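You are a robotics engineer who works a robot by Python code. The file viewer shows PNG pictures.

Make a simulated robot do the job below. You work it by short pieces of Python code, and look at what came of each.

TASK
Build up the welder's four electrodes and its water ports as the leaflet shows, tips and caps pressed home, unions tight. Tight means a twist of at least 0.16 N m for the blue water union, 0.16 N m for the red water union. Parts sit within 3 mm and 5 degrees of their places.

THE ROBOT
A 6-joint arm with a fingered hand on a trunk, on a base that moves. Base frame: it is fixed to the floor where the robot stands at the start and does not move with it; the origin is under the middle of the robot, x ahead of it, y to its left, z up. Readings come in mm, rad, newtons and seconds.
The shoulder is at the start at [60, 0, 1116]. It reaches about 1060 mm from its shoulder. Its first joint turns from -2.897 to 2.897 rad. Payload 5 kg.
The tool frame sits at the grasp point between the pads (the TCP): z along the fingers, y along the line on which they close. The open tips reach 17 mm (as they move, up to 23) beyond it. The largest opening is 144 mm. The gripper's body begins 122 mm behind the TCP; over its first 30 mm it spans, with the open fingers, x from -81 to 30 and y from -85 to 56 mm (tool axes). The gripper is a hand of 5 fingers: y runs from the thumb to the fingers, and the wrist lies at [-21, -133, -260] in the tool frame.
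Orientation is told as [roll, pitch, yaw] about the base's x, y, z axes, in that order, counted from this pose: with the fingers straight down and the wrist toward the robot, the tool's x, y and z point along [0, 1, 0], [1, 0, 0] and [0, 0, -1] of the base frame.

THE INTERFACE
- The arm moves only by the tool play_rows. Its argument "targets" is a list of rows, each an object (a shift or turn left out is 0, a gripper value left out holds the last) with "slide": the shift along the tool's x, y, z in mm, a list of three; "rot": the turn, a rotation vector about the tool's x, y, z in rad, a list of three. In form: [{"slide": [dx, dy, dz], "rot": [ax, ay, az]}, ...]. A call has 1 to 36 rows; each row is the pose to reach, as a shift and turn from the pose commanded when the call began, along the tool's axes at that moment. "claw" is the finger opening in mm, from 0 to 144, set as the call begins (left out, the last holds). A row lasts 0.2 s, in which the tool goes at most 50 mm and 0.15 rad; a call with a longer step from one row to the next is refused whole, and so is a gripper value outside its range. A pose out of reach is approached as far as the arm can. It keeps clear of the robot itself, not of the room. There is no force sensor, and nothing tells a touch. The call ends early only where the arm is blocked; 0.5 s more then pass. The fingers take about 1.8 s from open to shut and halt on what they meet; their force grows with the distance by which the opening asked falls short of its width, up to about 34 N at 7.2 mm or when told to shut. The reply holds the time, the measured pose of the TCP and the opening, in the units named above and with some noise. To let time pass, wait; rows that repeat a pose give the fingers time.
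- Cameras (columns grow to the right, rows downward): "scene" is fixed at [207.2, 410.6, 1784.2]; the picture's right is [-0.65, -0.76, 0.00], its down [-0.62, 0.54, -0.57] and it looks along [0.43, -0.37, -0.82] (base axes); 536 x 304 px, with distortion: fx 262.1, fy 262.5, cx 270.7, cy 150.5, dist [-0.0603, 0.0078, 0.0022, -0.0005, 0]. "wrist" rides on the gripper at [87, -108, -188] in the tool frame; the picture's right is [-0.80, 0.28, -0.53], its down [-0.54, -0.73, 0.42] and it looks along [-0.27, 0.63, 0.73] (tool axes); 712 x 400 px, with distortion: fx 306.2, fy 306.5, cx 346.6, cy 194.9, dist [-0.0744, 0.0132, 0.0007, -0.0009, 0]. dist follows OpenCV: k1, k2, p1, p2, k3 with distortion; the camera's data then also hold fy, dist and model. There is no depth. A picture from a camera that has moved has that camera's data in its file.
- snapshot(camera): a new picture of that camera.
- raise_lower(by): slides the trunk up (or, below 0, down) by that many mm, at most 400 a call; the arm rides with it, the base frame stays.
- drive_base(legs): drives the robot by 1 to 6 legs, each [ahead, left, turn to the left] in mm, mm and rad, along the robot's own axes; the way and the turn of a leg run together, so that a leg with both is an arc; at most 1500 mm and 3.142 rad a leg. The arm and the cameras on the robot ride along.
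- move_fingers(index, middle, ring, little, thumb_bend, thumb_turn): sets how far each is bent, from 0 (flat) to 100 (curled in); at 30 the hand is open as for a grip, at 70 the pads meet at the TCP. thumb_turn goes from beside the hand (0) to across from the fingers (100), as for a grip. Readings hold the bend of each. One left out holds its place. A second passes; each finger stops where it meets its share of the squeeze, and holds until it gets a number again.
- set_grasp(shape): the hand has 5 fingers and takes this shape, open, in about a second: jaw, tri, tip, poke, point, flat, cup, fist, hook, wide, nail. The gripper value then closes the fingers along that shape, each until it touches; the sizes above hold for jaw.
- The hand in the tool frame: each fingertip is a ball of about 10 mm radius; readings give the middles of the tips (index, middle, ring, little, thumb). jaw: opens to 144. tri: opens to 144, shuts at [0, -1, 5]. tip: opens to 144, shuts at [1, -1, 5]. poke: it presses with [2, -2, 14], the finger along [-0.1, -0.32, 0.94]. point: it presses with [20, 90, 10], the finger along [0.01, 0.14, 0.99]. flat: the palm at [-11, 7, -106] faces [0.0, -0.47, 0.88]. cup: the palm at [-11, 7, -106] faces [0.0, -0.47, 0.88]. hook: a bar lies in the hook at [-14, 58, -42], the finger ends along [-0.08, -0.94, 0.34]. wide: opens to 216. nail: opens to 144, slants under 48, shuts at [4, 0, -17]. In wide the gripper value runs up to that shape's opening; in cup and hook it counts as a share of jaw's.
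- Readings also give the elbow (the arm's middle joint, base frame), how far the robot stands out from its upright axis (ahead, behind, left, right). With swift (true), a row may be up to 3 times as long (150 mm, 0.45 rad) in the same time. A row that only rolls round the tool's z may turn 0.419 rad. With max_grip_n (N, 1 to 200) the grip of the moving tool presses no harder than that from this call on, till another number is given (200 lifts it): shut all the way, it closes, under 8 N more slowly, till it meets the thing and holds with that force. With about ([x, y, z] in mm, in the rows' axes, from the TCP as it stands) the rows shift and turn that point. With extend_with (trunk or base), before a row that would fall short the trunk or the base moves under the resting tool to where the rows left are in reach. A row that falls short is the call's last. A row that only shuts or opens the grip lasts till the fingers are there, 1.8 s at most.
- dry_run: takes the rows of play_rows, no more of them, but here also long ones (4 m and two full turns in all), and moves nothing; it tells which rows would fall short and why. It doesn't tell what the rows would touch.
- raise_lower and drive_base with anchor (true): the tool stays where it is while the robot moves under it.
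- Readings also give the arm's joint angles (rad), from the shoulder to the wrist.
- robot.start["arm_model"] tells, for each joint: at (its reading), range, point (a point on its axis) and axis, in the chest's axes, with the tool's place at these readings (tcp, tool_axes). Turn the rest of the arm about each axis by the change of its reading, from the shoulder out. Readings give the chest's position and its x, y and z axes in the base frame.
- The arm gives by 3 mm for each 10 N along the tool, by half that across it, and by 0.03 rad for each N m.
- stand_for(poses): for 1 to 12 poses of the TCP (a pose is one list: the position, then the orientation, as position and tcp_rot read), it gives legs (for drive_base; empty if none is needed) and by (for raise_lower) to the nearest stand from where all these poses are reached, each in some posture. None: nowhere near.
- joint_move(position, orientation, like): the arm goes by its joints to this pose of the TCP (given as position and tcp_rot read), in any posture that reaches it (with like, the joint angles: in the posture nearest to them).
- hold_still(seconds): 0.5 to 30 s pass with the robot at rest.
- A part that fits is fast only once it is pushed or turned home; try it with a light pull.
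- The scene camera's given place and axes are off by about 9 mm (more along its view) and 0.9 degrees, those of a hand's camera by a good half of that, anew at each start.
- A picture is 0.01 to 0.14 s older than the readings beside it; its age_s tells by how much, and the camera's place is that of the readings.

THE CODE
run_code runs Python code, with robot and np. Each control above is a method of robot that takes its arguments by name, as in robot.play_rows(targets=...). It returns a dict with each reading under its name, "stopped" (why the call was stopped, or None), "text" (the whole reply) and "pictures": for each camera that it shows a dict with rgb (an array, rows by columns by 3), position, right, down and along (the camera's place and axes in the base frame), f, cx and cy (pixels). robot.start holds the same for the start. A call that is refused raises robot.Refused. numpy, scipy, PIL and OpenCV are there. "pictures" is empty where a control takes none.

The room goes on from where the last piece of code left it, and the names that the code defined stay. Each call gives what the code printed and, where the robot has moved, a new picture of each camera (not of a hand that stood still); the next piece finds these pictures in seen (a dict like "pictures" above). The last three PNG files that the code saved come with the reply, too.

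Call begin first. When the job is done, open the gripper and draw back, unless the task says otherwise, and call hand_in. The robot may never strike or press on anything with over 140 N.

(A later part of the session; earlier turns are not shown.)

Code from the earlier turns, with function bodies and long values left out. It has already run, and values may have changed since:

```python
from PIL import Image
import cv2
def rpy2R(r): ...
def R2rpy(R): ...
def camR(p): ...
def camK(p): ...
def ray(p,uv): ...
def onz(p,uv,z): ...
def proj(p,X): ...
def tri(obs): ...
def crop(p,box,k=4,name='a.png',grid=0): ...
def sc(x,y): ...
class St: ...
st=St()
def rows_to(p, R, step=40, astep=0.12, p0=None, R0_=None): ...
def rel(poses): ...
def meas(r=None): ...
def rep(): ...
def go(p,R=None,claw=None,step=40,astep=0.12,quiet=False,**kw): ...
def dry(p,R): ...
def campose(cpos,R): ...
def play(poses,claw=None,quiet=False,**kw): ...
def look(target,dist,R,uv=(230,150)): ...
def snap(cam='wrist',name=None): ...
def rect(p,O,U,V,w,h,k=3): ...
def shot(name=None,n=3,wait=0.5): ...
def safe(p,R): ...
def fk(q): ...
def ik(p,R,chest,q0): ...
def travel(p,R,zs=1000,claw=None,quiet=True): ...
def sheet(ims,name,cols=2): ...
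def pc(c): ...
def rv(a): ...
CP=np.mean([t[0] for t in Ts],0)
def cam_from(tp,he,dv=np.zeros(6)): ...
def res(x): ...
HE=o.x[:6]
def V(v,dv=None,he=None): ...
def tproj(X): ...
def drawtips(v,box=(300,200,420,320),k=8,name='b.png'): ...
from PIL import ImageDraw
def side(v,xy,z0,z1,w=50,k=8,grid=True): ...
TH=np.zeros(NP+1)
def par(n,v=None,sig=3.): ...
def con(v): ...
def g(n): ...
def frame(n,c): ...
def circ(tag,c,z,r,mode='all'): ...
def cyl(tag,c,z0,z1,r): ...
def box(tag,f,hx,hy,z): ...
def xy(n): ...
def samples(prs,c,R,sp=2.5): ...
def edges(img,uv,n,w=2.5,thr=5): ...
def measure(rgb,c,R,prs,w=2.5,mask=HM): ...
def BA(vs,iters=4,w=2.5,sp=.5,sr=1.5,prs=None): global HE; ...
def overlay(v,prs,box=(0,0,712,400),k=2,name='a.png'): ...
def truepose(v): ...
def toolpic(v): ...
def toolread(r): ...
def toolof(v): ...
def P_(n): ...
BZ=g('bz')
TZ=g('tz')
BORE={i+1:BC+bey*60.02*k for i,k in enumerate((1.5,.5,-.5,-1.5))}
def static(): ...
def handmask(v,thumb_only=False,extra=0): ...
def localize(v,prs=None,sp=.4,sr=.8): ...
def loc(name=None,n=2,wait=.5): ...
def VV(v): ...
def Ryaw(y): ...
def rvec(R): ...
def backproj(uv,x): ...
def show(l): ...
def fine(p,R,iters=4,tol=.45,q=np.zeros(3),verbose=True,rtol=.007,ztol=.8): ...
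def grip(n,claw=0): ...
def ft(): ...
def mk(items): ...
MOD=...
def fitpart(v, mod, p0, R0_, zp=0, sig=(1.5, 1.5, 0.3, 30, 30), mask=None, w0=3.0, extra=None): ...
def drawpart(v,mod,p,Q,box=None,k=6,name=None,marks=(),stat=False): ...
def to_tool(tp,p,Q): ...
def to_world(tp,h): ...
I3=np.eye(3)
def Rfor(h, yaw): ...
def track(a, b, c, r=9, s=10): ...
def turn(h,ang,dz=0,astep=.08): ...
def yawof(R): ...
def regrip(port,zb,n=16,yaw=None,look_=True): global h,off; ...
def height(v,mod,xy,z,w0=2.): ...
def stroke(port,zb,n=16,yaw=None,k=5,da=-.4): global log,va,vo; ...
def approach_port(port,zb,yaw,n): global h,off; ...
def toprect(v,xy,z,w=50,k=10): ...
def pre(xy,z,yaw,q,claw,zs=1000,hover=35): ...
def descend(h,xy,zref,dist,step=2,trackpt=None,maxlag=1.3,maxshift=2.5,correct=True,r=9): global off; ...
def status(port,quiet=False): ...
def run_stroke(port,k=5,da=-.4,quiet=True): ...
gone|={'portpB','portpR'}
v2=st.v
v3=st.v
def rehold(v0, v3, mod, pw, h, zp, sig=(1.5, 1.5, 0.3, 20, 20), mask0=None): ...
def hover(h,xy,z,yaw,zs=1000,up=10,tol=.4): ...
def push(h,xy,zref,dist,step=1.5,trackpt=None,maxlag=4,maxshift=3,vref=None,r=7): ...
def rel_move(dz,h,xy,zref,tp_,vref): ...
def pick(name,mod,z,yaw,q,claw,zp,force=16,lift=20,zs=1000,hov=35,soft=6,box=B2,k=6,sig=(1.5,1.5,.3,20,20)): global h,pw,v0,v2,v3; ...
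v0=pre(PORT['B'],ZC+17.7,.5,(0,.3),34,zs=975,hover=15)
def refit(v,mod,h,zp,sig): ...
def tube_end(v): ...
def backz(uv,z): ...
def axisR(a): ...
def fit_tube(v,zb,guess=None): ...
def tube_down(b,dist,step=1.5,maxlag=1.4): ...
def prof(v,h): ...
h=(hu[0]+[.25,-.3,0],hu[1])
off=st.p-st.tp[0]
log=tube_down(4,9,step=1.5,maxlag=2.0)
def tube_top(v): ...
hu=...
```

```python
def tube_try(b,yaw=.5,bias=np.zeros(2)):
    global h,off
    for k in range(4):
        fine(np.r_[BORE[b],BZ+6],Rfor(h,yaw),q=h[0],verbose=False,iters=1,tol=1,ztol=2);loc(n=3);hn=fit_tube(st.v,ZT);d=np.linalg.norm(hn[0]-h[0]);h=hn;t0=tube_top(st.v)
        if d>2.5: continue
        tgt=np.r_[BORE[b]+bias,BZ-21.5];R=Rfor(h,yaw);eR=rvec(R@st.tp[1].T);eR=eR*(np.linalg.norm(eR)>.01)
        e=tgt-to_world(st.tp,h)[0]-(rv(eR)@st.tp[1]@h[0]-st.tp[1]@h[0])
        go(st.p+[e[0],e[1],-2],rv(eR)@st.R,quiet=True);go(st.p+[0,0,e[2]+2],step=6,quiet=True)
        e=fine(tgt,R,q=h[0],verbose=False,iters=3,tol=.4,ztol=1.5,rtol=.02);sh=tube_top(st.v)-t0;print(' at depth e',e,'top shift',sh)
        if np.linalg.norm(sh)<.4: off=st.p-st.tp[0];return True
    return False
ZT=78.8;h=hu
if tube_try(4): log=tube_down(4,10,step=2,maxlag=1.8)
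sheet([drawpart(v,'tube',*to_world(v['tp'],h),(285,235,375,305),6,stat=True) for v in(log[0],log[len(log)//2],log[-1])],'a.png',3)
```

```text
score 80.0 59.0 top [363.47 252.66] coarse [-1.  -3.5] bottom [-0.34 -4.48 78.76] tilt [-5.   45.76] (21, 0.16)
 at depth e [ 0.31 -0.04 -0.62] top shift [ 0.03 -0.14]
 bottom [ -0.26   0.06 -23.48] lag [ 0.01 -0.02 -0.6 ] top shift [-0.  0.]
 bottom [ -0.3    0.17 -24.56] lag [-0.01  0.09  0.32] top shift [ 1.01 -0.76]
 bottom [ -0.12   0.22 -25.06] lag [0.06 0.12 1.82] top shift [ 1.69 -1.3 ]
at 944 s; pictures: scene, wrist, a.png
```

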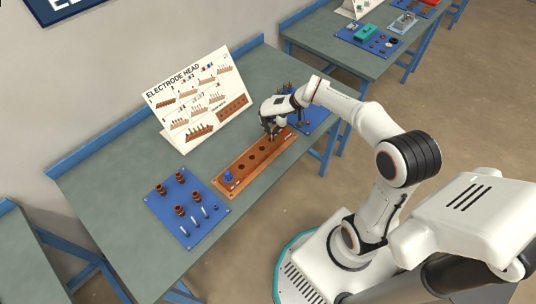

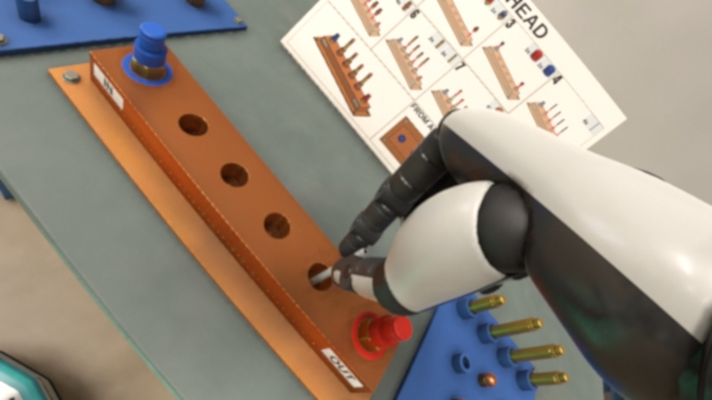

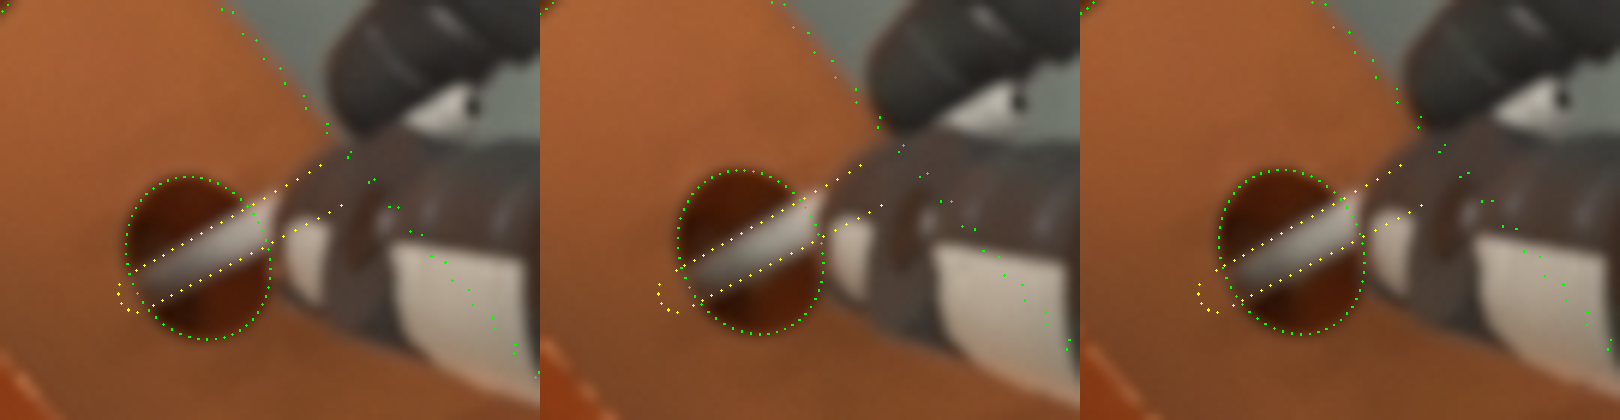

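```python
def away():
    c=cam_from(st.tp,HE)[0];d=(to_world(st.tp,h)[0]-c)[:2];return d/np.linalg.norm(d)
def tube_tap(b,a,c=0.,yaw=.5):
    u=away();w=np.array([-u[1],u[0]])
    if not tube_try(b,yaw,u*a+w*c): return False
    t0=tube_top(st.v)
    for i in range(6):
        go(st.p+[0,0,-1.5],quiet=True,step=2);loc();lag=st.tp[0]-(st.p-off);sh=tube_top(st.v)-t0;d=to_world(st.tp,h)[0]-np.r_[BORE[b],BZ]
        print('  along %.2f across %.2f z %.2f lag %.2f'%(d[:2]@u,d[:2]@w,d[2],lag[2]),sh)
        if lag[2]>1.3 and np.linalg.norm(sh)>.6 or np.linalg.norm(sh)>2.2: return False
        if d[2]<-27.5: return True
    return False
for a in(.9,1.7,-.9):
    go(st.p+[0,0,30],step=6,quiet=True)
    ok=tube_tap(4,a)
    if ok: break
print(ok);drawpart(st.v,'tube',*to_world(st.tp,h),(285,235,375,305),8,'a.png',stat=True);
```

```text
score 79.0 27.0 top [362.41 255.34] coarse [-8.5 -1. ] bottom [-7.96 -2.3  78.86] tilt [81.61 -5.57] (17, 0.16)
score 94.0 49.0 top [362.41 255.3 ] coarse [-5.  -6.5] bottom [-4.19 -7.61 78.79] tilt [40.18 53.23] (21, 0.15)
score 84.0 51.0 top [362.41 255.32] coarse [-5. -6.] bottom [-4.21 -7.42 78.78] tilt [40.45 50.98] (21, 0.07)
 at depth e [-1.46  0.08  0.96] top shift [ 0.02 -0.06]
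  along 1.63 across 0.03 z -23.17 lag 0.79 [0.02 0.03]
  along 2.28 across 0.17 z -24.84 lag 0.62 [0.14 0.12]
  along 1.56 across 0.08 z -25.57 lag 1.39 [0.04 0.04]
  along 1.65 across -0.63 z -28.30 lag 0.16 [0.14 0.13]
True
at 961 s; pictures: scene, wrist, a.png
```

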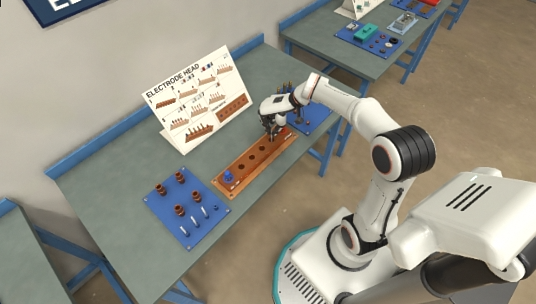

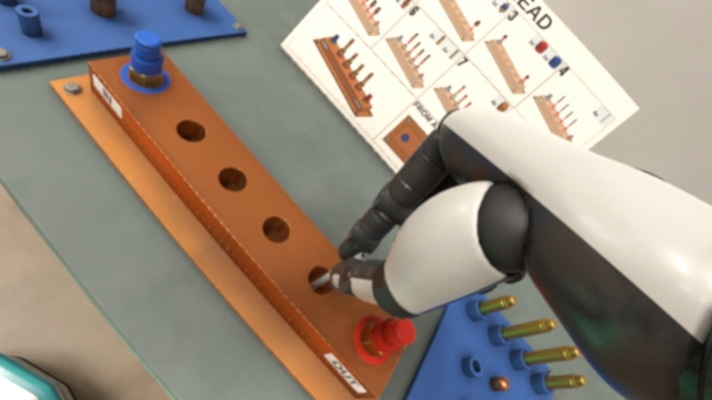

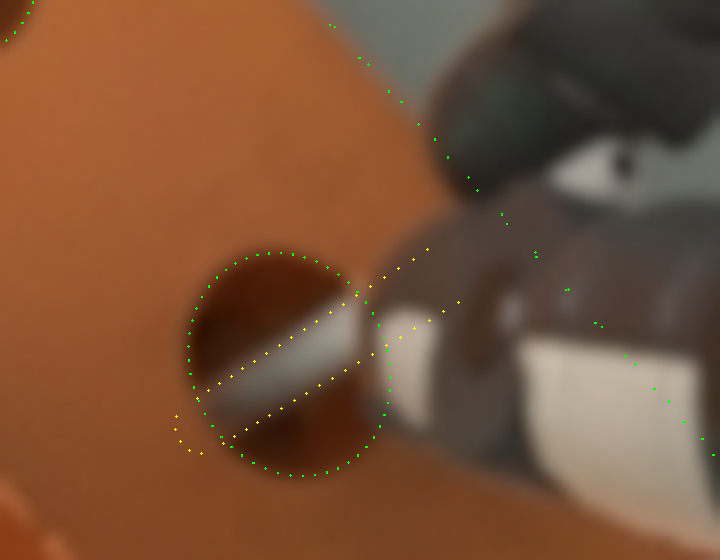

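```python
print(ft());log=tube_down(4,15,step=1.5,maxlag=2.3)
sheet([drawpart(v,'tube',*to_world(v['tp'],h),(285,235,375,305),6,stat=True) for v in(log[0],log[len(log)//2],log[-1])],'a.png',3);print(ft())
```

```text
w 0.0 idx [1.2, 6.4, 5.8] mid [-11.7, -3.9, -77.0] th [1.5, -15.8, 5.2]
 bottom [  1.47  -0.12 -28.88] lag [-0.84  0.1   1.08] top shift [-0.11 -0.09]
 bottom [  1.46  -0.79 -30.51] lag [-0.81 -0.54  0.95] top shift [-0.   -0.02]
 bottom [  1.54  -0.74 -32.38] lag [-0.72 -0.5   0.58] top shift [ 0.01 -0.02]
 bottom [  0.82  -0.76 -33.57] lag [-1.44 -0.48  0.89] top shift [ 0.2  -0.14]
 bottom [  1.66  -0.8  -33.95] lag [-0.68 -0.53  2.01] top shift [ 0.57 -0.05]
 bottom [  1.86  -0.32 -34.29] lag [-0.58 -0.08  3.18] top shift [ 0.63 -0.45]
w 0.0 idx [2.5, 5.8, 6.4] mid [-12.1, -3.2, -83.7] th [0.5, -15.2, 5.6]
at 967 s; pictures: scene, wrist, a.png
```

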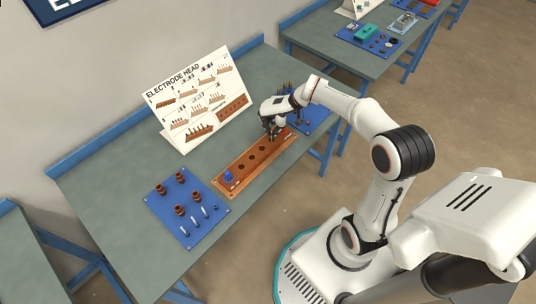

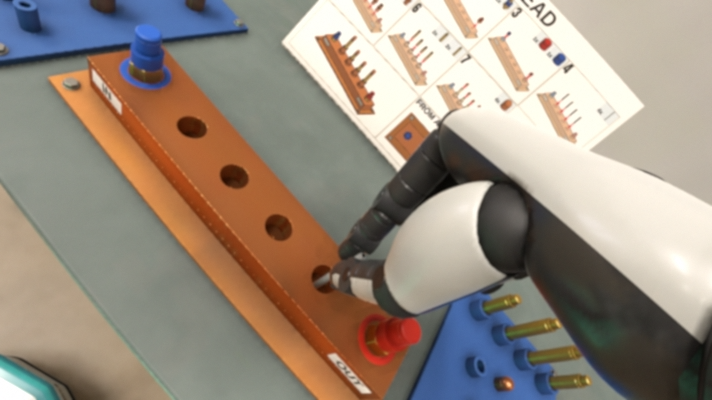

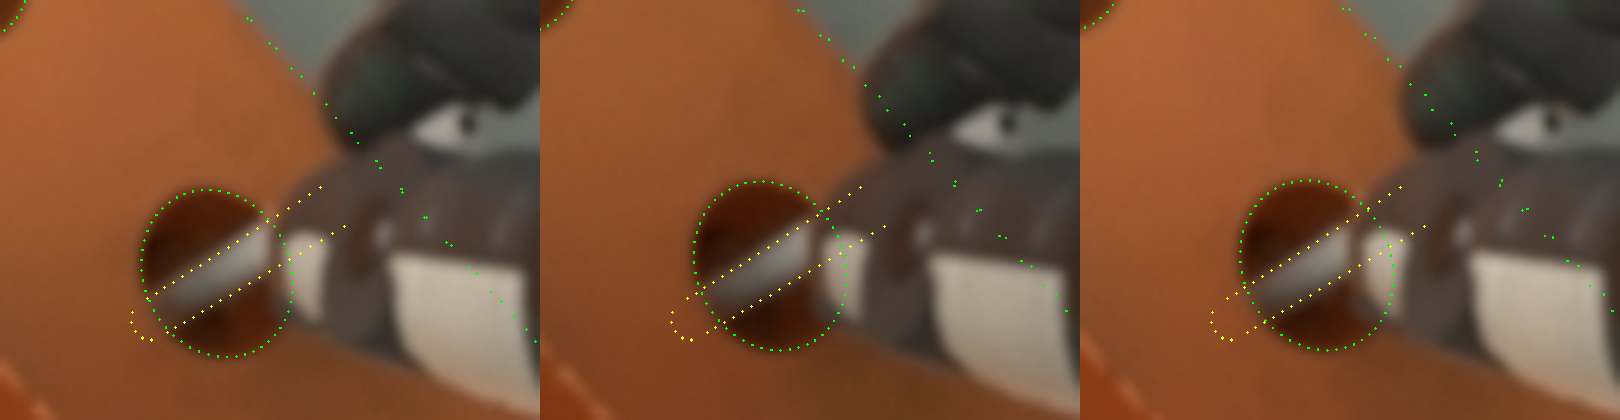

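```python
go(st.p+[0,0,1.5],quiet=True);play([(st.p,st.R)],claw=22,quiet=True);loc();va=st.v
go(st.p+[0,0,45],step=8,quiet=True)
go(st.p+[0,-50,10],Ryaw(.5),quiet=True);loc();vb=st.v
MOD['tubeS']=mk([('y',40,88,3.05),('c',90.7,3.05,'far')])
def stand(v,mod,xy,z,sig=(.2,.2,2,30,30)):
    p,Q=fitpart(v,mod,np.r_[xy,z],I3,0,sig,mask=handmask(v));print(mod,'z',round(p[2]-BZ,2),'xy',p[:2]-xy,'tilt',Q[:2,2]*1000,v['pfit'][:2]);return p,Q
ims=[]
for v in(va,vb):
    p,Q=stand(v,'tubeS',BORE[4],BZ-34,(.2,.2,.3,30,30));u=proj(VV(v),np.r_[BORE[4],920]).astype(int);ims.append(drawpart(v,'tubeS',np.r_[BORE[4],BZ-34],I3,(u[0]-45,u[1]-45,u[0]+45,u[1]+45),7))
sheet(ims,'a.png')
```

```text
tubeS z -34.03 xy [-0.02 -0.03] tilt [-32.39 -31.49] (11, 0.54)
tubeS z -34.0 xy [-0.    0.01] tilt [  3.79 -41.04] (19, 0.07)
at 973 s; pictures: scene, wrist, a.png
```

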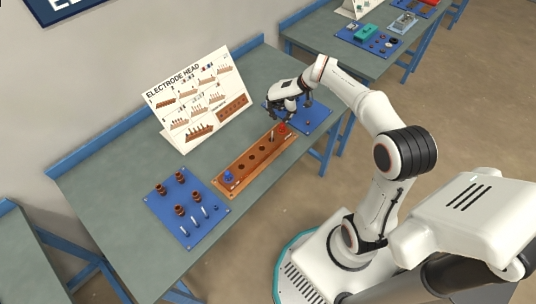

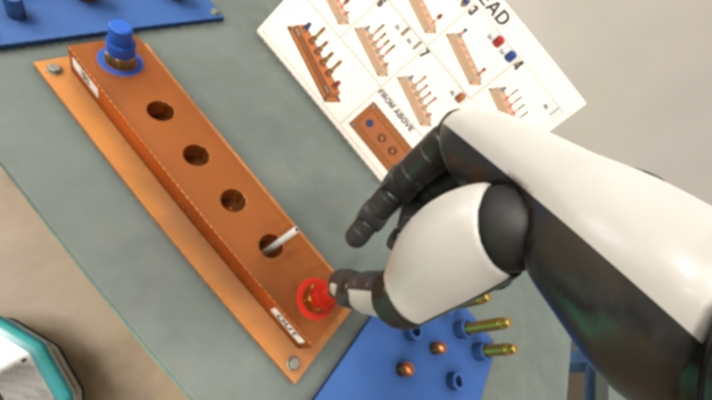

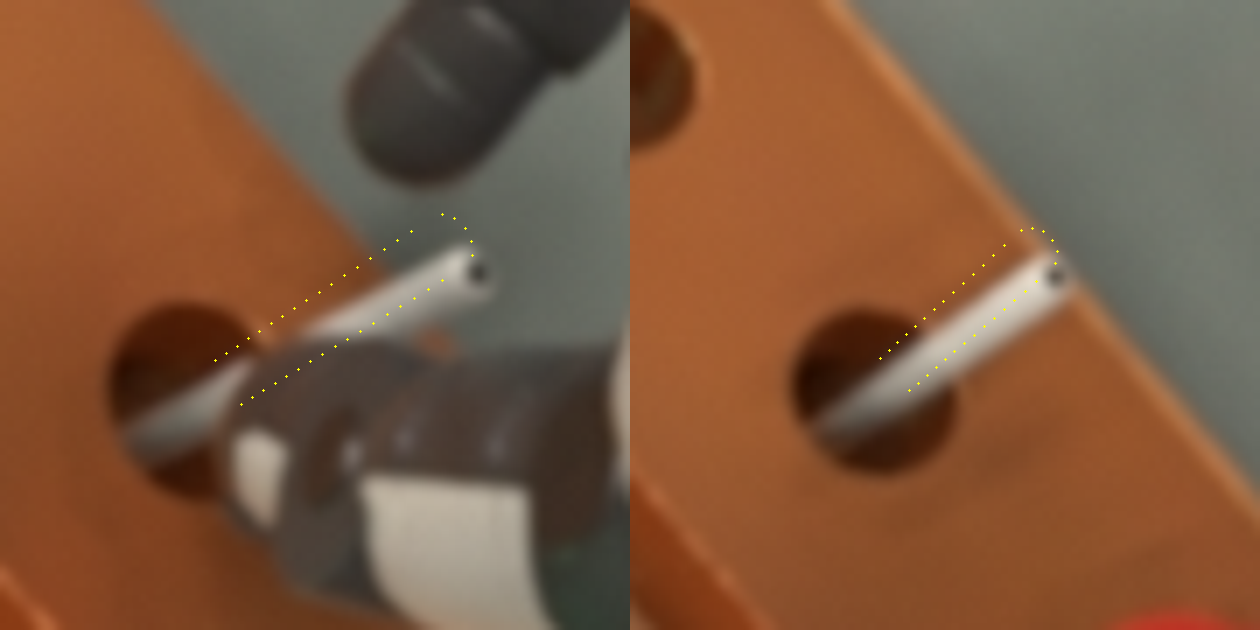

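```python
def pre2(P,R,q,claw,zs=1000,hov=30):
    P=np.array(P,float);q=np.array(q,float);t=dry(P-R@q,R);assert t.startswith('every'),t
    travel(P-R@q+[0,0,hov],R,zs=zs,claw=claw);fine(P+[0,0,hov],R,q=q,iters=1,verbose=False,tol=.8,ztol=1.5)
    go(st.p+[0,0,-hov+1],step=10,quiet=True);e=fine(P,R,q=q,verbose=False);print('pre e',e,st.v['fit'],ft());return st.v
def pick_tube(name,yaw=.5):
    global h,ZT,v0,v2,v3
    R=Rfor((None,axisR(np.array([0,.06,-1.]))),yaw);v0=pre2(np.r_[P_(name),933],R,(0.3,-1.0,5),22,zs=1000);gone.add(name)
    grip(5);grip(8);loc();v2=st.v;h=to_tool(st.tp,np.r_[P_(name),TZ],I3);ZT=h[0][2];print('expected',h[0],h[1][:2,2]*1000,ft())
    go(st.p+[0,0,34],step=5,quiet=True);loc();v3=st.v;print(ft());h=fit_tube(v3,ZT)
    sheet([drawpart(v,'tube',*to_world(v['tp'],h),(285,235,375,305),6) for v in(v0,v2,v3)],'a.png',3)
gone.add('bore4')
pick_tube('u3')
```

```text
pre e [0.22 0.32 0.04] (332, 0.16, array([0.15, 0.08, 0.16])) w 22.7 idx [0.8, 20.7, 6.5] mid [-12.0, -5.7, -67.3] th [0.1, -21.5, 3.9]
expected [ 0.53 -5.08 78.96] [-0.72 59.72] w 0.4 idx [1.9, 8.5, 6.4] mid [-12.0, -3.0, -82.7] th [0.2, -12.8, 5.1]
w 0.4 idx [1.9, 8.5, 6.4] mid [-12.0, -3.0, -82.7] th [0.2, -12.8, 5.1]
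score 75.0 82.0 top [363.51 251.02] coarse [ 0.5 -4. ] bottom [ 0.67 -4.64 78.92] tilt [-12.34  63.14] (24, 0.1)
at 989 s; pictures: scene, wrist, a.png
```

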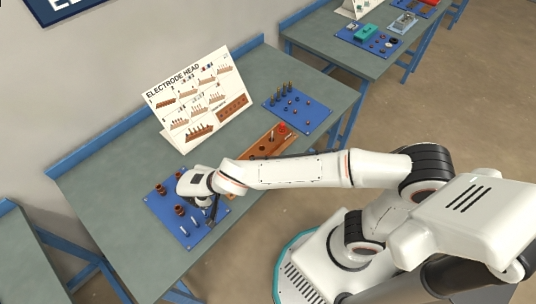

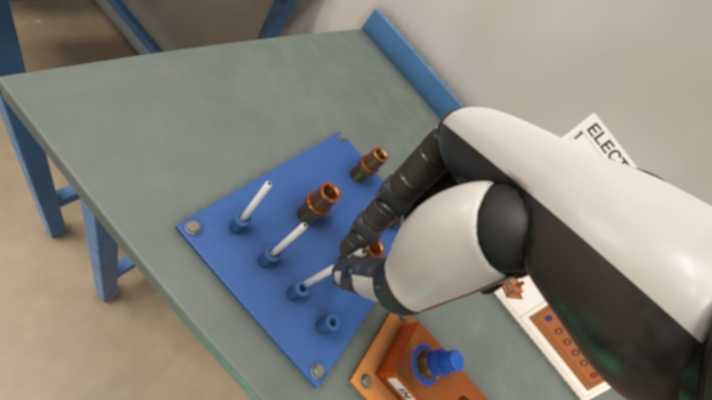

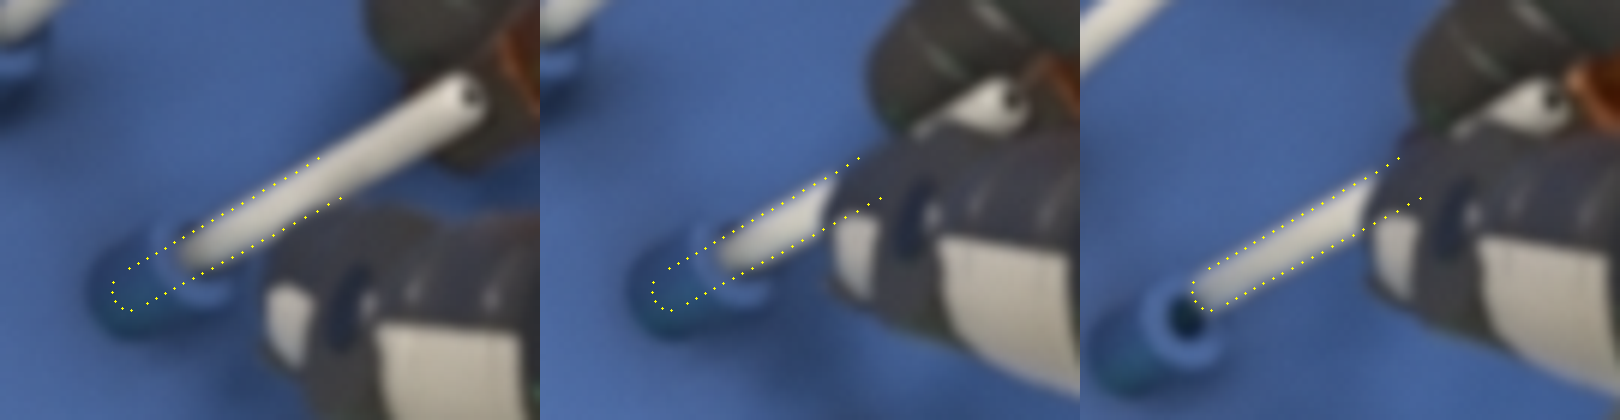

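```python
def place_tube(b,offs=(.8,1.6,0.,2.3,-.7)):
    R=Rfor(h,.5);go([st.p[0],st.p[1],1045],step=15,quiet=True);travel(np.r_[BORE[b],BZ+14]-R@h[0],R,zs=1045)
    for i,a in enumerate(offs):
        if i: go(st.p+[0,0,30],step=6,quiet=True)
        if tube_tap(b,a): return True
    return False
ok=place_tube(3);print(ok)
if ok: log=tube_down(3,12,step=1.5,maxlag=2.3)
drawpart(st.v,'tube',*to_world(st.tp,h),(285,235,375,305),8,'a.png',stat=True);
```

```text
score 78.0 52.0 top [363.51 250.39] coarse [-1.  -4.5] bottom [-0.55 -5.52 78.89] tilt [ 2.28 77.57] (26, 0.12)
 at depth e [-0.07 -0.06 -0.94] top shift [0.03 0.01]
  along 1.48 across 0.47 z -22.27 lag -0.21 [-0.02 -0.  ]
  along 1.24 across 0.74 z -23.52 lag 0.04 [ 0.01 -0.04]
  along 1.22 across 0.21 z -25.05 lag 0.01 [ 0.01 -0.04]
  along 1.67 across 0.53 z -26.58 lag -0.02 [ 0.01 -0.04]
  along 1.71 across -0.00 z -28.23 lag -0.17 [ 0.01 -0.03]
True
 bottom [  1.46   0.17 -29.56] lag [0.59 0.22 0.  ] top shift [0.23 0.31]
 bottom [  2.06   0.37 -31.22] lag [ 1.11  0.39 -0.16] top shift [0.45 0.36]
 bottom [  1.49  -0.05 -32.02] lag [ 0.6  -0.03  0.54] top shift [0.28 0.31]
 bottom [  1.45  -0.52 -33.64] lag [ 0.49 -0.49  0.42] top shift [0.02 0.09]
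 bottom [  2.1   -0.08 -34.03] lag [ 1.19 -0.05  1.53] top shift [ 0.63 -0.11]
 bottom [  1.5   -0.   -34.29] lag [0.49 0.04 2.77] top shift [ 0.66 -0.12]
at 1010 s; pictures: scene, wrist, a.png
```

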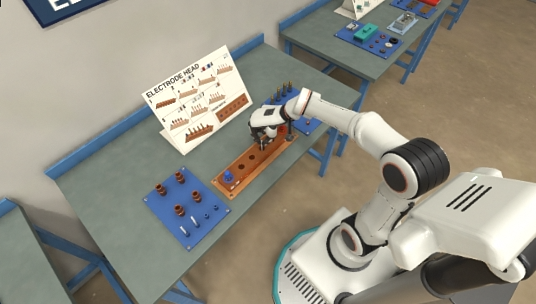

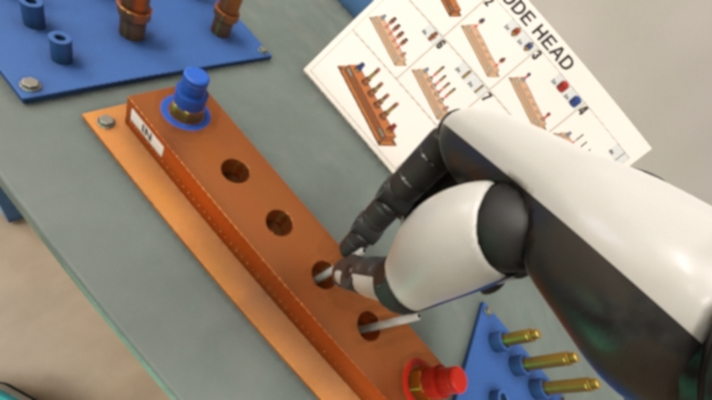

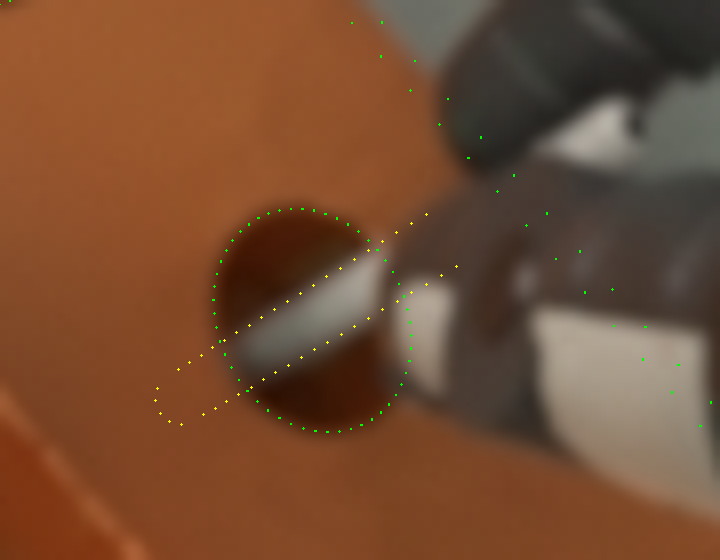

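```python
def mv(dz,xy,zref=None):
    go(st.p+[0,0,dz],quiet=True,step=3);loc();b=to_world(st.tp,h)[0];lag=st.tp[0]-(st.p-off);print(' mv',round(dz,1),'bottom',b-np.r_[xy,BZ if zref is None else zref],'lag',lag);return lag
lag=mv(-1.7,BORE[3]);print(tube_top(st.v));lag=mv(lag[2],BORE[3]);lag=mv(1.5,BORE[3]);lag=mv(1.5,BORE[3]);print(tube_top(st.v));lag=mv(-4.5,BORE[3]);print(tube_top(st.v))
```

```text
mv -1.7 bottom [  2.     0.07 -34.68] lag [0.9  0.13 4.08]
[364.59 249.62]
 mv 4.1 bottom [  1.58   0.13 -34.01] lag [0.68 0.15 0.67]
 mv 1.5 bottom [  1.46  -0.08 -32.9 ] lag [ 0.58 -0.04  0.28]
 mv 1.5 bottom [  1.2    0.31 -31.87] lag [ 0.32  0.34 -0.2 ]
[363.29 250.56]
 mv -4.5 bottom [  1.66  -0.5  -34.12] lag [ 0.69 -0.46  2.06]
[363.73 250.36]
at 1016 s; pictures: scene, wrist
```

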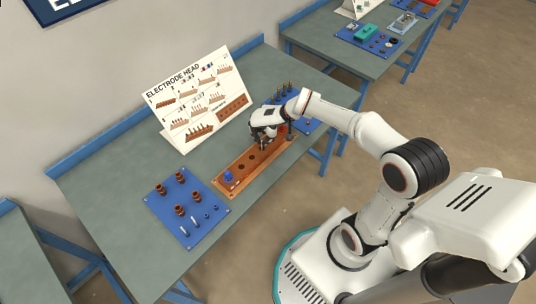

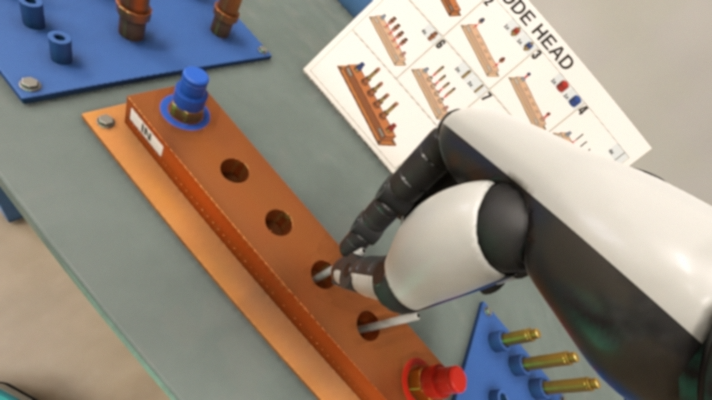

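```python
def release(claw,up=45,ease=None):
    lag=st.tp[0]-(st.p-off);go(st.p+[0,0,max(0,lag[2]-.8) if ease is None else ease],quiet=True);play([(st.p,st.R)],claw=claw,quiet=True);loc();v=st.v;go(st.p+[0,0,up],step=8,quiet=True);return v
release(22);gone.add('bore3')
pick_tube('u2')
ok=place_tube(2,(1.2,1.9,.4,2.5));print(ok)
if ok: log=tube_down(2,12,step=1.5,maxlag=2.0)
drawpart(st.v,'tube',*to_world(st.tp,h),(285,235,375,305),8,'b.png',stat=True);
```

```text
pre e [0.18 0.12 0.07] (190, 0.17, array([0.23, 0.09, 0.21])) w 22.0 idx [-0.5, 22.0, 5.4] mid [-12.8, -4.9, -66.9] th [0.4, -21.6, 5.1]
expected [ 0.4  -4.96 79.  ] [-0.85 57.23] w 1.9 idx [1.1, 11.3, 6.5] mid [-11.6, -4.3, -81.9] th [-0.4, -11.4, 4.0]
w 1.9 idx [1.1, 11.3, 6.5] mid [-11.6, -4.3, -81.9] th [-0.4, -11.4, 4.0]
score 78.0 91.0 top [365.17 249.27] coarse [ 0. -4.] bottom [-0.61 -4.07 79.  ] tilt [-9.36 80.37] (23, 0.06)
score 72.0 52.0 top [365.21 249.36] coarse [-1.5 -2.5] bottom [-0.94 -3.57 78.93] tilt [-5.91 74.14] (23, 0.06)
 at depth e [ 0.34 -0.06  0.06] top shift [ 0.01 -0.01]
  along 1.31 across 0.48 z -23.09 lag -0.03 [-0.  0.]
  along 2.17 across 0.40 z -25.02 lag -0.46 [ 0.07 -0.01]
  along 1.60 across 0.94 z -26.16 lag -0.10 [-0.06 -0.06]
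  along 1.45 across 0.42 z -27.58 lag -0.03 [-0.03 -0.01]
True
 bottom [  1.43  -0.09 -29.14] lag [ 0.58 -0.01 -0.08] top shift [0. 0.]
 bottom [  1.88  -0.05 -30.44] lag [0.98 0.05 0.12] top shift [ 0.01 -0.01]
 bottom [  1.78  -0.42 -32.06] lag [ 0.88 -0.34 -0.  ] top shift [-0.27 -0.23]
 bottom [  2.25  -0.14 -33.55] lag [ 1.41 -0.03  0.01] top shift [-0.59  0.1 ]
 bottom [  2.92   0.31 -34.19] lag [1.98 0.41 0.86] top shift [ 0.05 -0.24]
 bottom [  2.15   0.39 -34.44] lag [1.17 0.53 2.12] top shift [ 0.12 -0.69]
at 1053 s; pictures: scene, wrist, a.png, b.png
```

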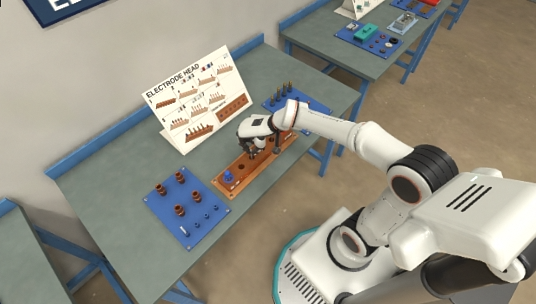

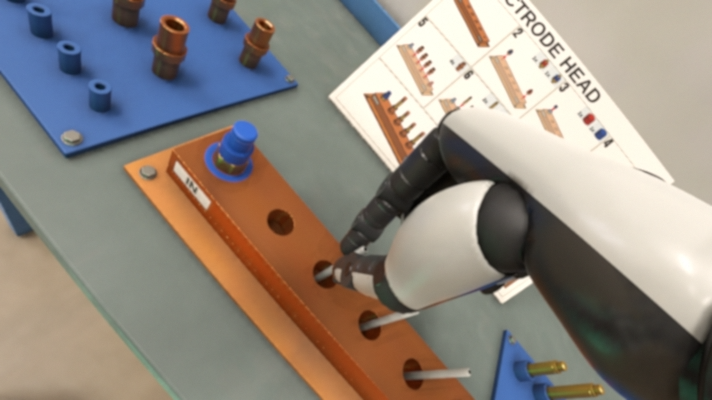

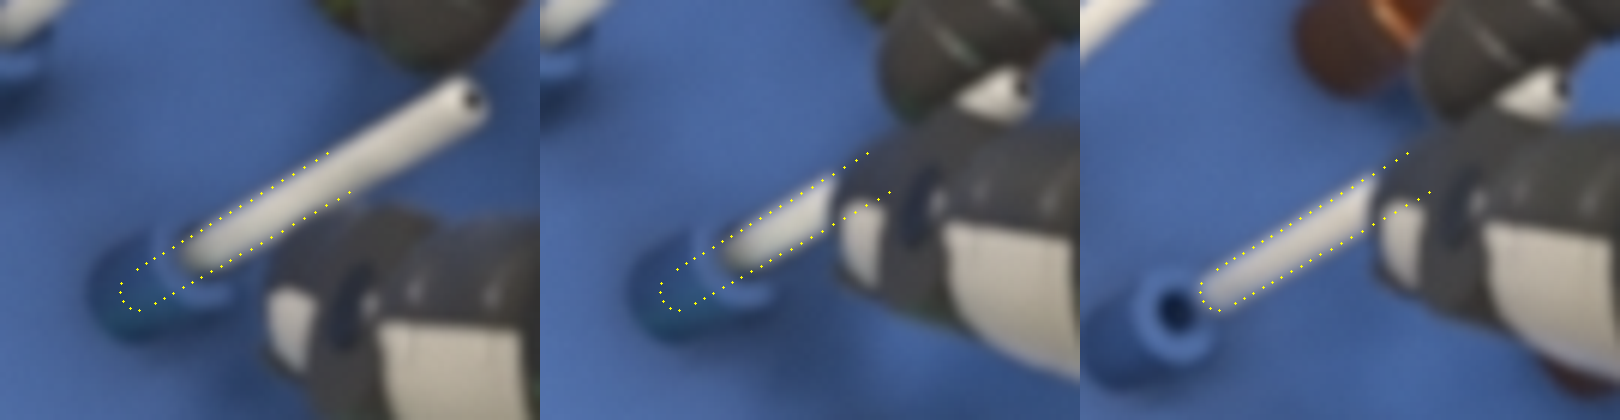

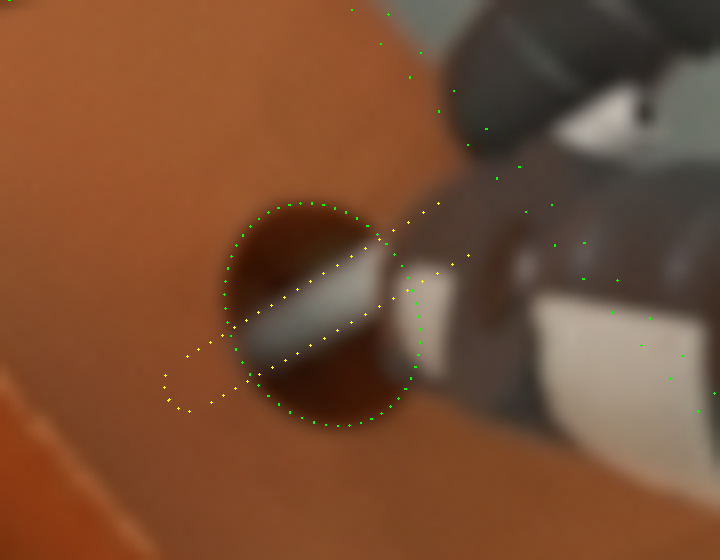

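```python
release(22);gone.add('bore2')
pick_tube('u1')
ok=place_tube(1,(1.2,1.9,.4,2.5));print(ok)
if ok: log=tube_down(1,12,step=1.5,maxlag=2.0)
drawpart(st.v,'tube',*to_world(st.tp,h),(285,235,375,305),8,'b.png',stat=True);
```

```text
pre e [0.2  0.56 0.02] (68, 0.11, array([0.33, 0.14, 0.28])) w 20.8 idx [1.0, 21.5, 5.8] mid [-11.7, -4.4, -66.9] th [0.1, -22.9, 4.0]
expected [ 0.83 -5.51 79.15] [ 0.6  65.46] w 0.0 idx [1.9, 5.1, 6.7] mid [-11.4, -3.4, -82.3] th [0.2, -16.3, 4.3]
w 0.0 idx [3.1, 6.0, 6.1] mid [-11.4, -3.4, -82.3] th [1.0, -16.0, 5.1]
score 77.0 91.0 top [361.76 256.  ] coarse [ 0. -5.] bottom [-0.01 -5.69 79.14] tilt [-4.32 25.69] (21, 0.08)
score 81.0 49.0 top [362.1  255.89] coarse [-0.5 -5.5] bottom [-0.18 -6.31 79.13] tilt [-4.84 35.16] (21, 0.09)
 at depth e [-0.71  0.16 -0.15] top shift [ 0.06 -0.05]
  along 0.41 across -0.61 z -23.01 lag -0.16 [0.01 0.02]
  along 0.96 across 0.06 z -24.72 lag -0.37 [-0.    0.04]
  along 0.72 across -0.20 z -26.29 lag -0.44 [-0.01  0.05]
  along 0.56 across -0.48 z -27.71 lag -0.36 [0.04 0.02]
True
 bottom [  0.31  -0.9  -29.18] lag [-1.57 -0.55 -0.33] top shift [ 0.01 -0.04]
 bottom [  0.97  -0.43 -30.68] lag [-0.93 -0.04 -0.33] top shift [-0.   -0.07]
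 bottom [  0.64  -0.78 -32.05] lag [-1.34 -0.38 -0.2 ] top shift [0.04 0.  ]
 bottom [ -0.41  -0.4  -32.45] lag [-2.34 -0.01  0.9 ] top shift [-0.3   0.02]
 bottom [ -0.19  -0.49 -33.33] lag [-2.15 -0.13  1.53] top shift [0.26 0.08]
 bottom [  0.51  -0.44 -33.67] lag [-1.51 -0.05  2.68] top shift [ 0.48 -0.34]
at 1095 s; pictures: scene, wrist, a.png, b.png
```

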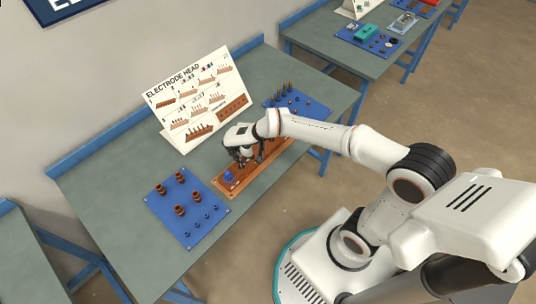

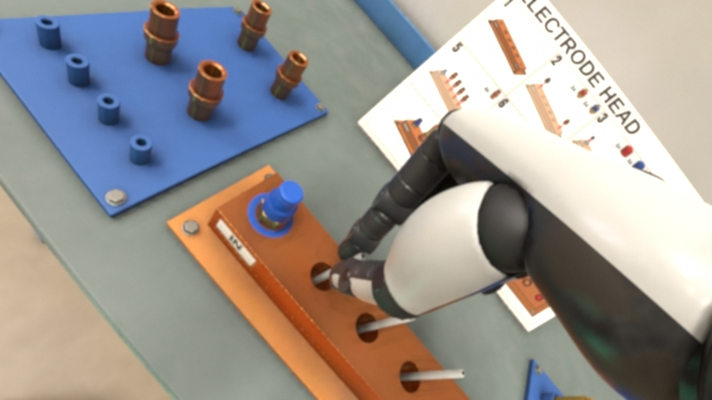

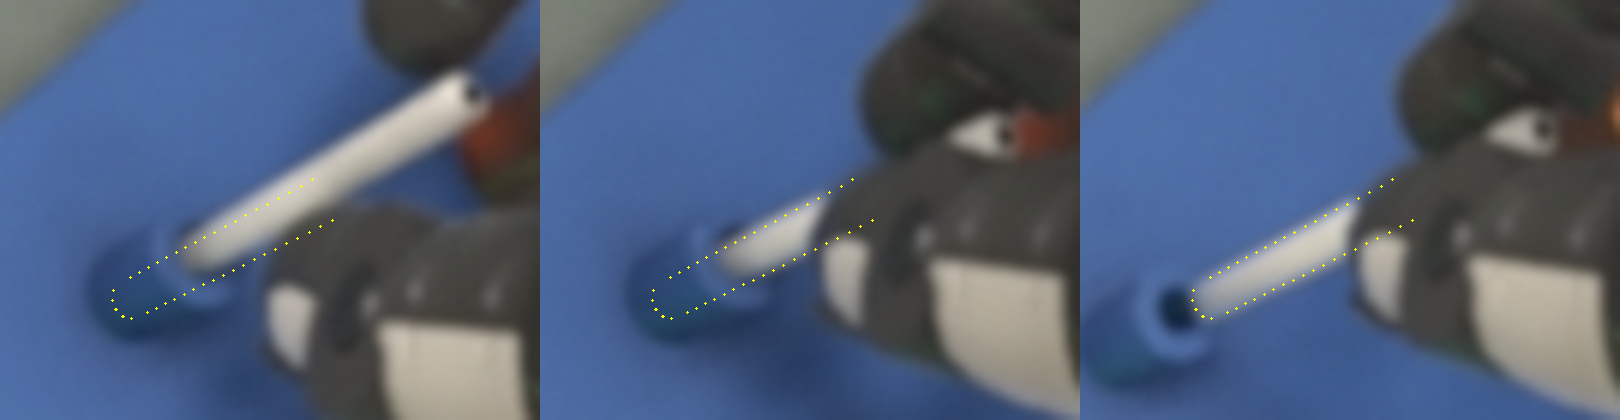

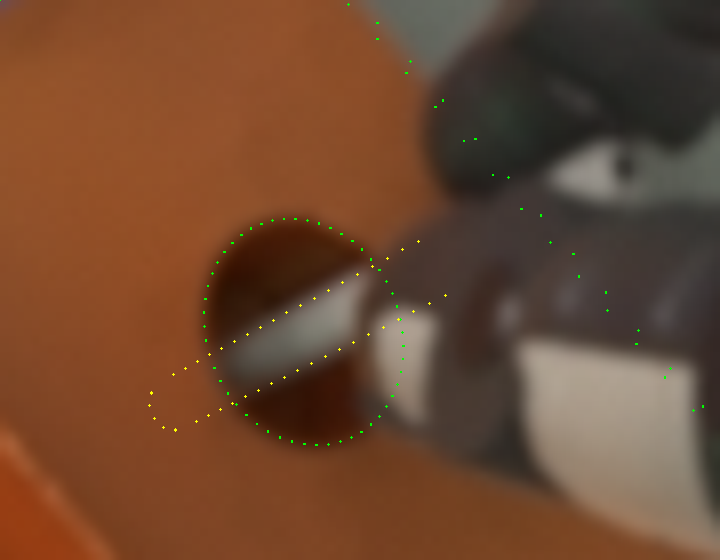

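```python
release(22,up=60)
gone-={'bore1','bore2','bore3','bore4'}
SV=[([700,10,1005],[0,0,.9]),([700,-70,1005],[0,0,.9]),([670,0,1000],[0,0,0]),([630,20,1000],[0,0,-.6]),([640,-60,985],[.15,-.3,.3])]
def survey(tag,poses=SV,zs=1010):
    out=[]
    for i,(p,rp) in enumerate(poses):
        travel(p,rpy2R(rp),zs=zs);loc(tag+str(i),n=3);out.append(st.v)
    return out
sv=survey('U');sheet([v['rgb'] for v in sv],'a.png')
def multifit(vs,mod,p0,sig=(.2,.2,2,40,40),w0=4.5,Q0=I3):
    x=np.zeros(5);sig=np.array(sig,float);cams=[cam_from(v['tp'],HE) for v in vs];Ms=[handmask(v,extra=4) for v in vs]
    pose=lambda x:(p0+x[:3],rv([x[3]/1000,x[4]/1000,0])@Q0)
    def cam(x,k):
        p,Q=pose(x);return Q.T@(cams[k][0]-p),Q.T@cams[k][1]
    for it in range(10):
        H=np.diag(1/sig**2);b=x/sig**2;rs=[]
        for k,v in enumerate(vs):
            try: A,m,n,tags,gm=measure(v['rgb'],*cam(x,k),MOD[mod],w0 if it<3 else (2.5 if it<6 else 1.6),Ms[k])
            except Exception: continue
            if len(m)==0: continue
            X=A@TH
            def f(x):
                a,B=cam(x,k);return ((pc((X-a)@B)-m)*n).sum(1)
            r=f(x);J=np.stack([(f(x+e)-r)/.01 for e in np.eye(5)*.01],1);W=1/(1+(r/(2. if it<4 else .5))**2)/.6**2*np.clip(gm/15,0,1);H=H+J.T@(J*W[:,None]);b=b+J.T@(W*r);rs.append(r)
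        x=x-np.linalg.solve(H,b)
    r=np.concatenate(rs);p,Q=pose(x);return p,Q,(len(r),round(float(np.median(abs(r))),2))
TUB={}
for b in BORE:
    best=None
    for t in((0,0),(35,0),(-35,0),(0,35),(0,-35)):
        p,Q,f=multifit(sv,'tubeS',np.r_[BORE[b],BZ-34],Q0=rv([t[0]/1000,t[1]/1000,0]),w0=2.5)
        if best is None or f[1]<best[2][1]: best=(p,Q,f)
    p,Q,f=best;TUB[b]=p+Q[:,2]*90.7;print(b,'bottom',p-np.r_[BORE[b],BZ],'top',TUB[b]-np.r_[BORE[b],0],f)
```

```text
1 bottom [ -0.09   0.11 -35.08] top [  0.74  -3.31 945.94] (114, 0.17)
2 bottom [ -0.05   0.14 -35.65] top [ -0.35   0.41 945.45] (117, 0.13)
3 bottom [ -0.01   0.04 -35.43] top [ -0.09   0.39 945.67] (116, 0.11)
4 bottom [ -0.05   0.04 -34.74] top [ -1.44  -3.79 946.27] (115, 0.12)
at 1113 s; pictures: scene, wrist, a.png
```

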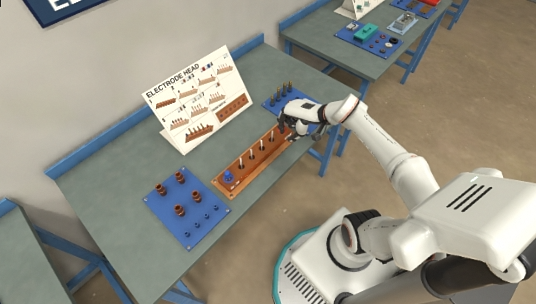

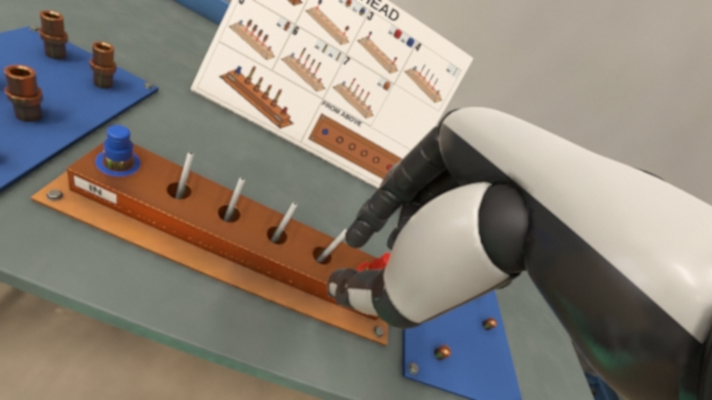

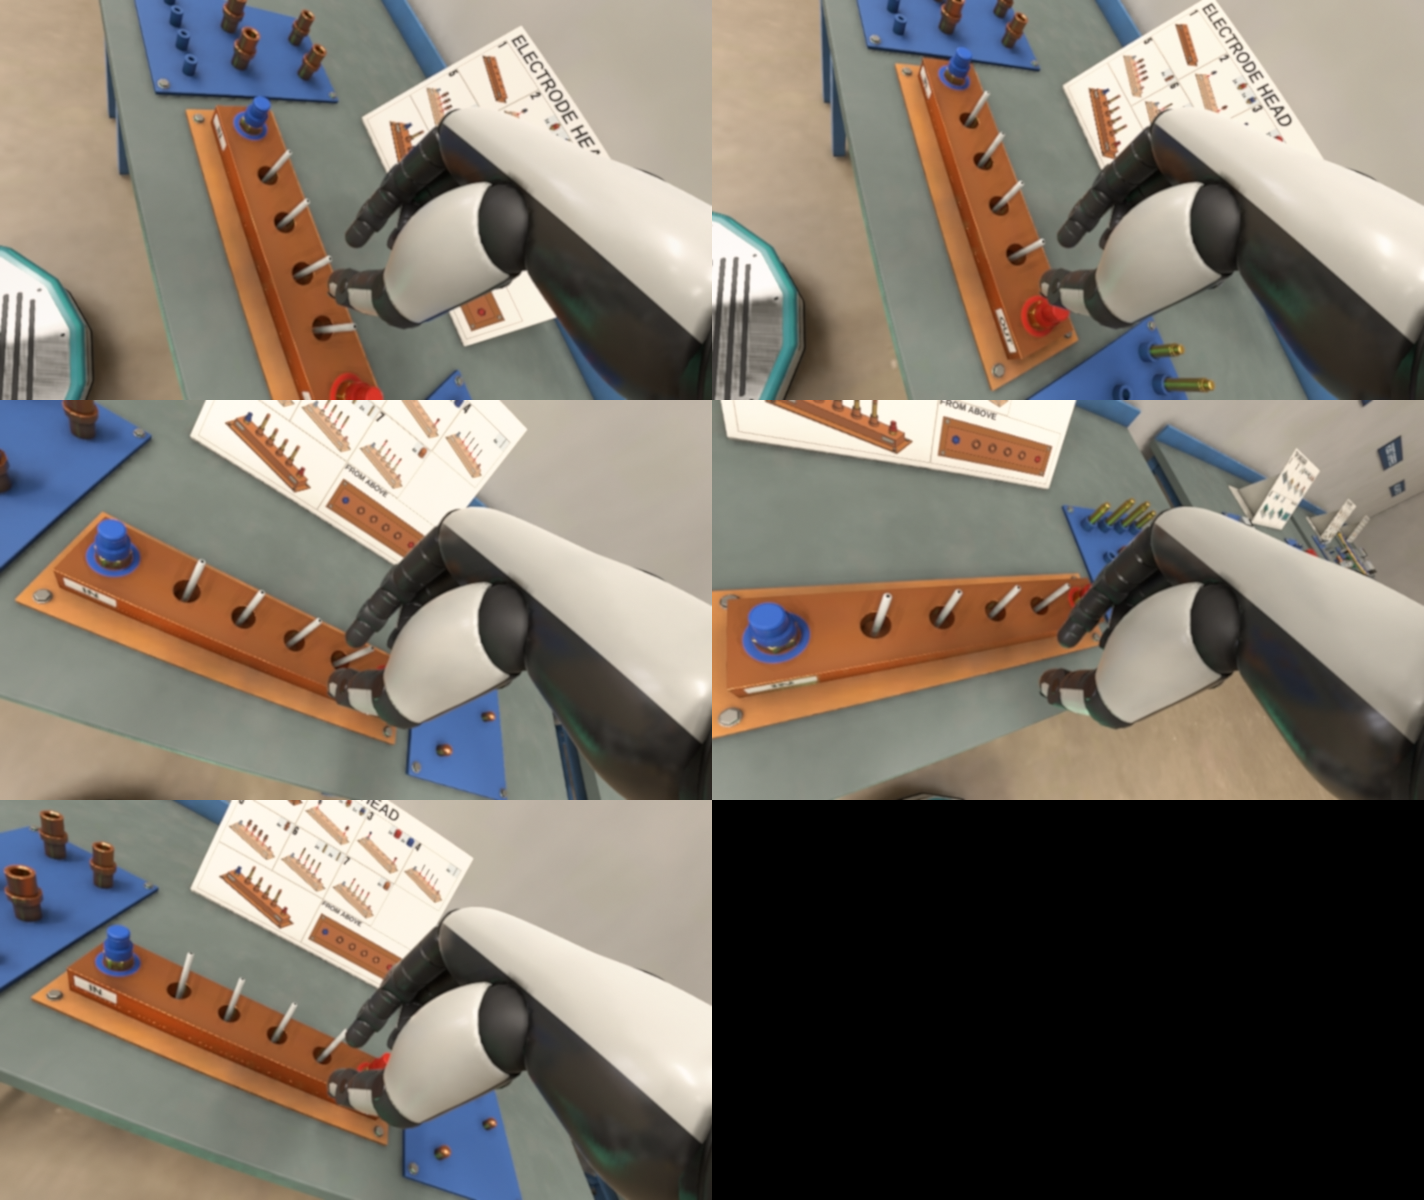

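```python
R=Ryaw(-.6);c=np.r_[P_('o2'),0];p=np.r_[P_('o2')-(R@(CP+HE[:3]))[:2],965.];print(p,dry(p,R)[:25])
travel(p,R,zs=1010);loc('H0',n=4);va=st.v
go(st.p+[12,12,0],quiet=True);loc('H1',n=4);vb=st.v
ims=[]
for v in(va,vb):
    print(VV(v)['position'][:2]-P_('o2'))
    for z in(918,895,860):
        im=Image.fromarray(toprect(v,P_('o2'),z,36,12));d=ImageDraw.Draw(im)
        for r_ in(4,8): d.arc([216-12*r_,216-12*r_,216+12*r_,216+12*r_],0,90,fill=(0,255,0))
        ims.append(np.array(im))
sheet(ims,'a.png',3)
```

```text
[747.89 204.46 965.  ] every row is in reach
fin
[104.94  -2.67]
[119.41   5.7 ]
at 1118 s; pictures: scene, wrist, a.png
```

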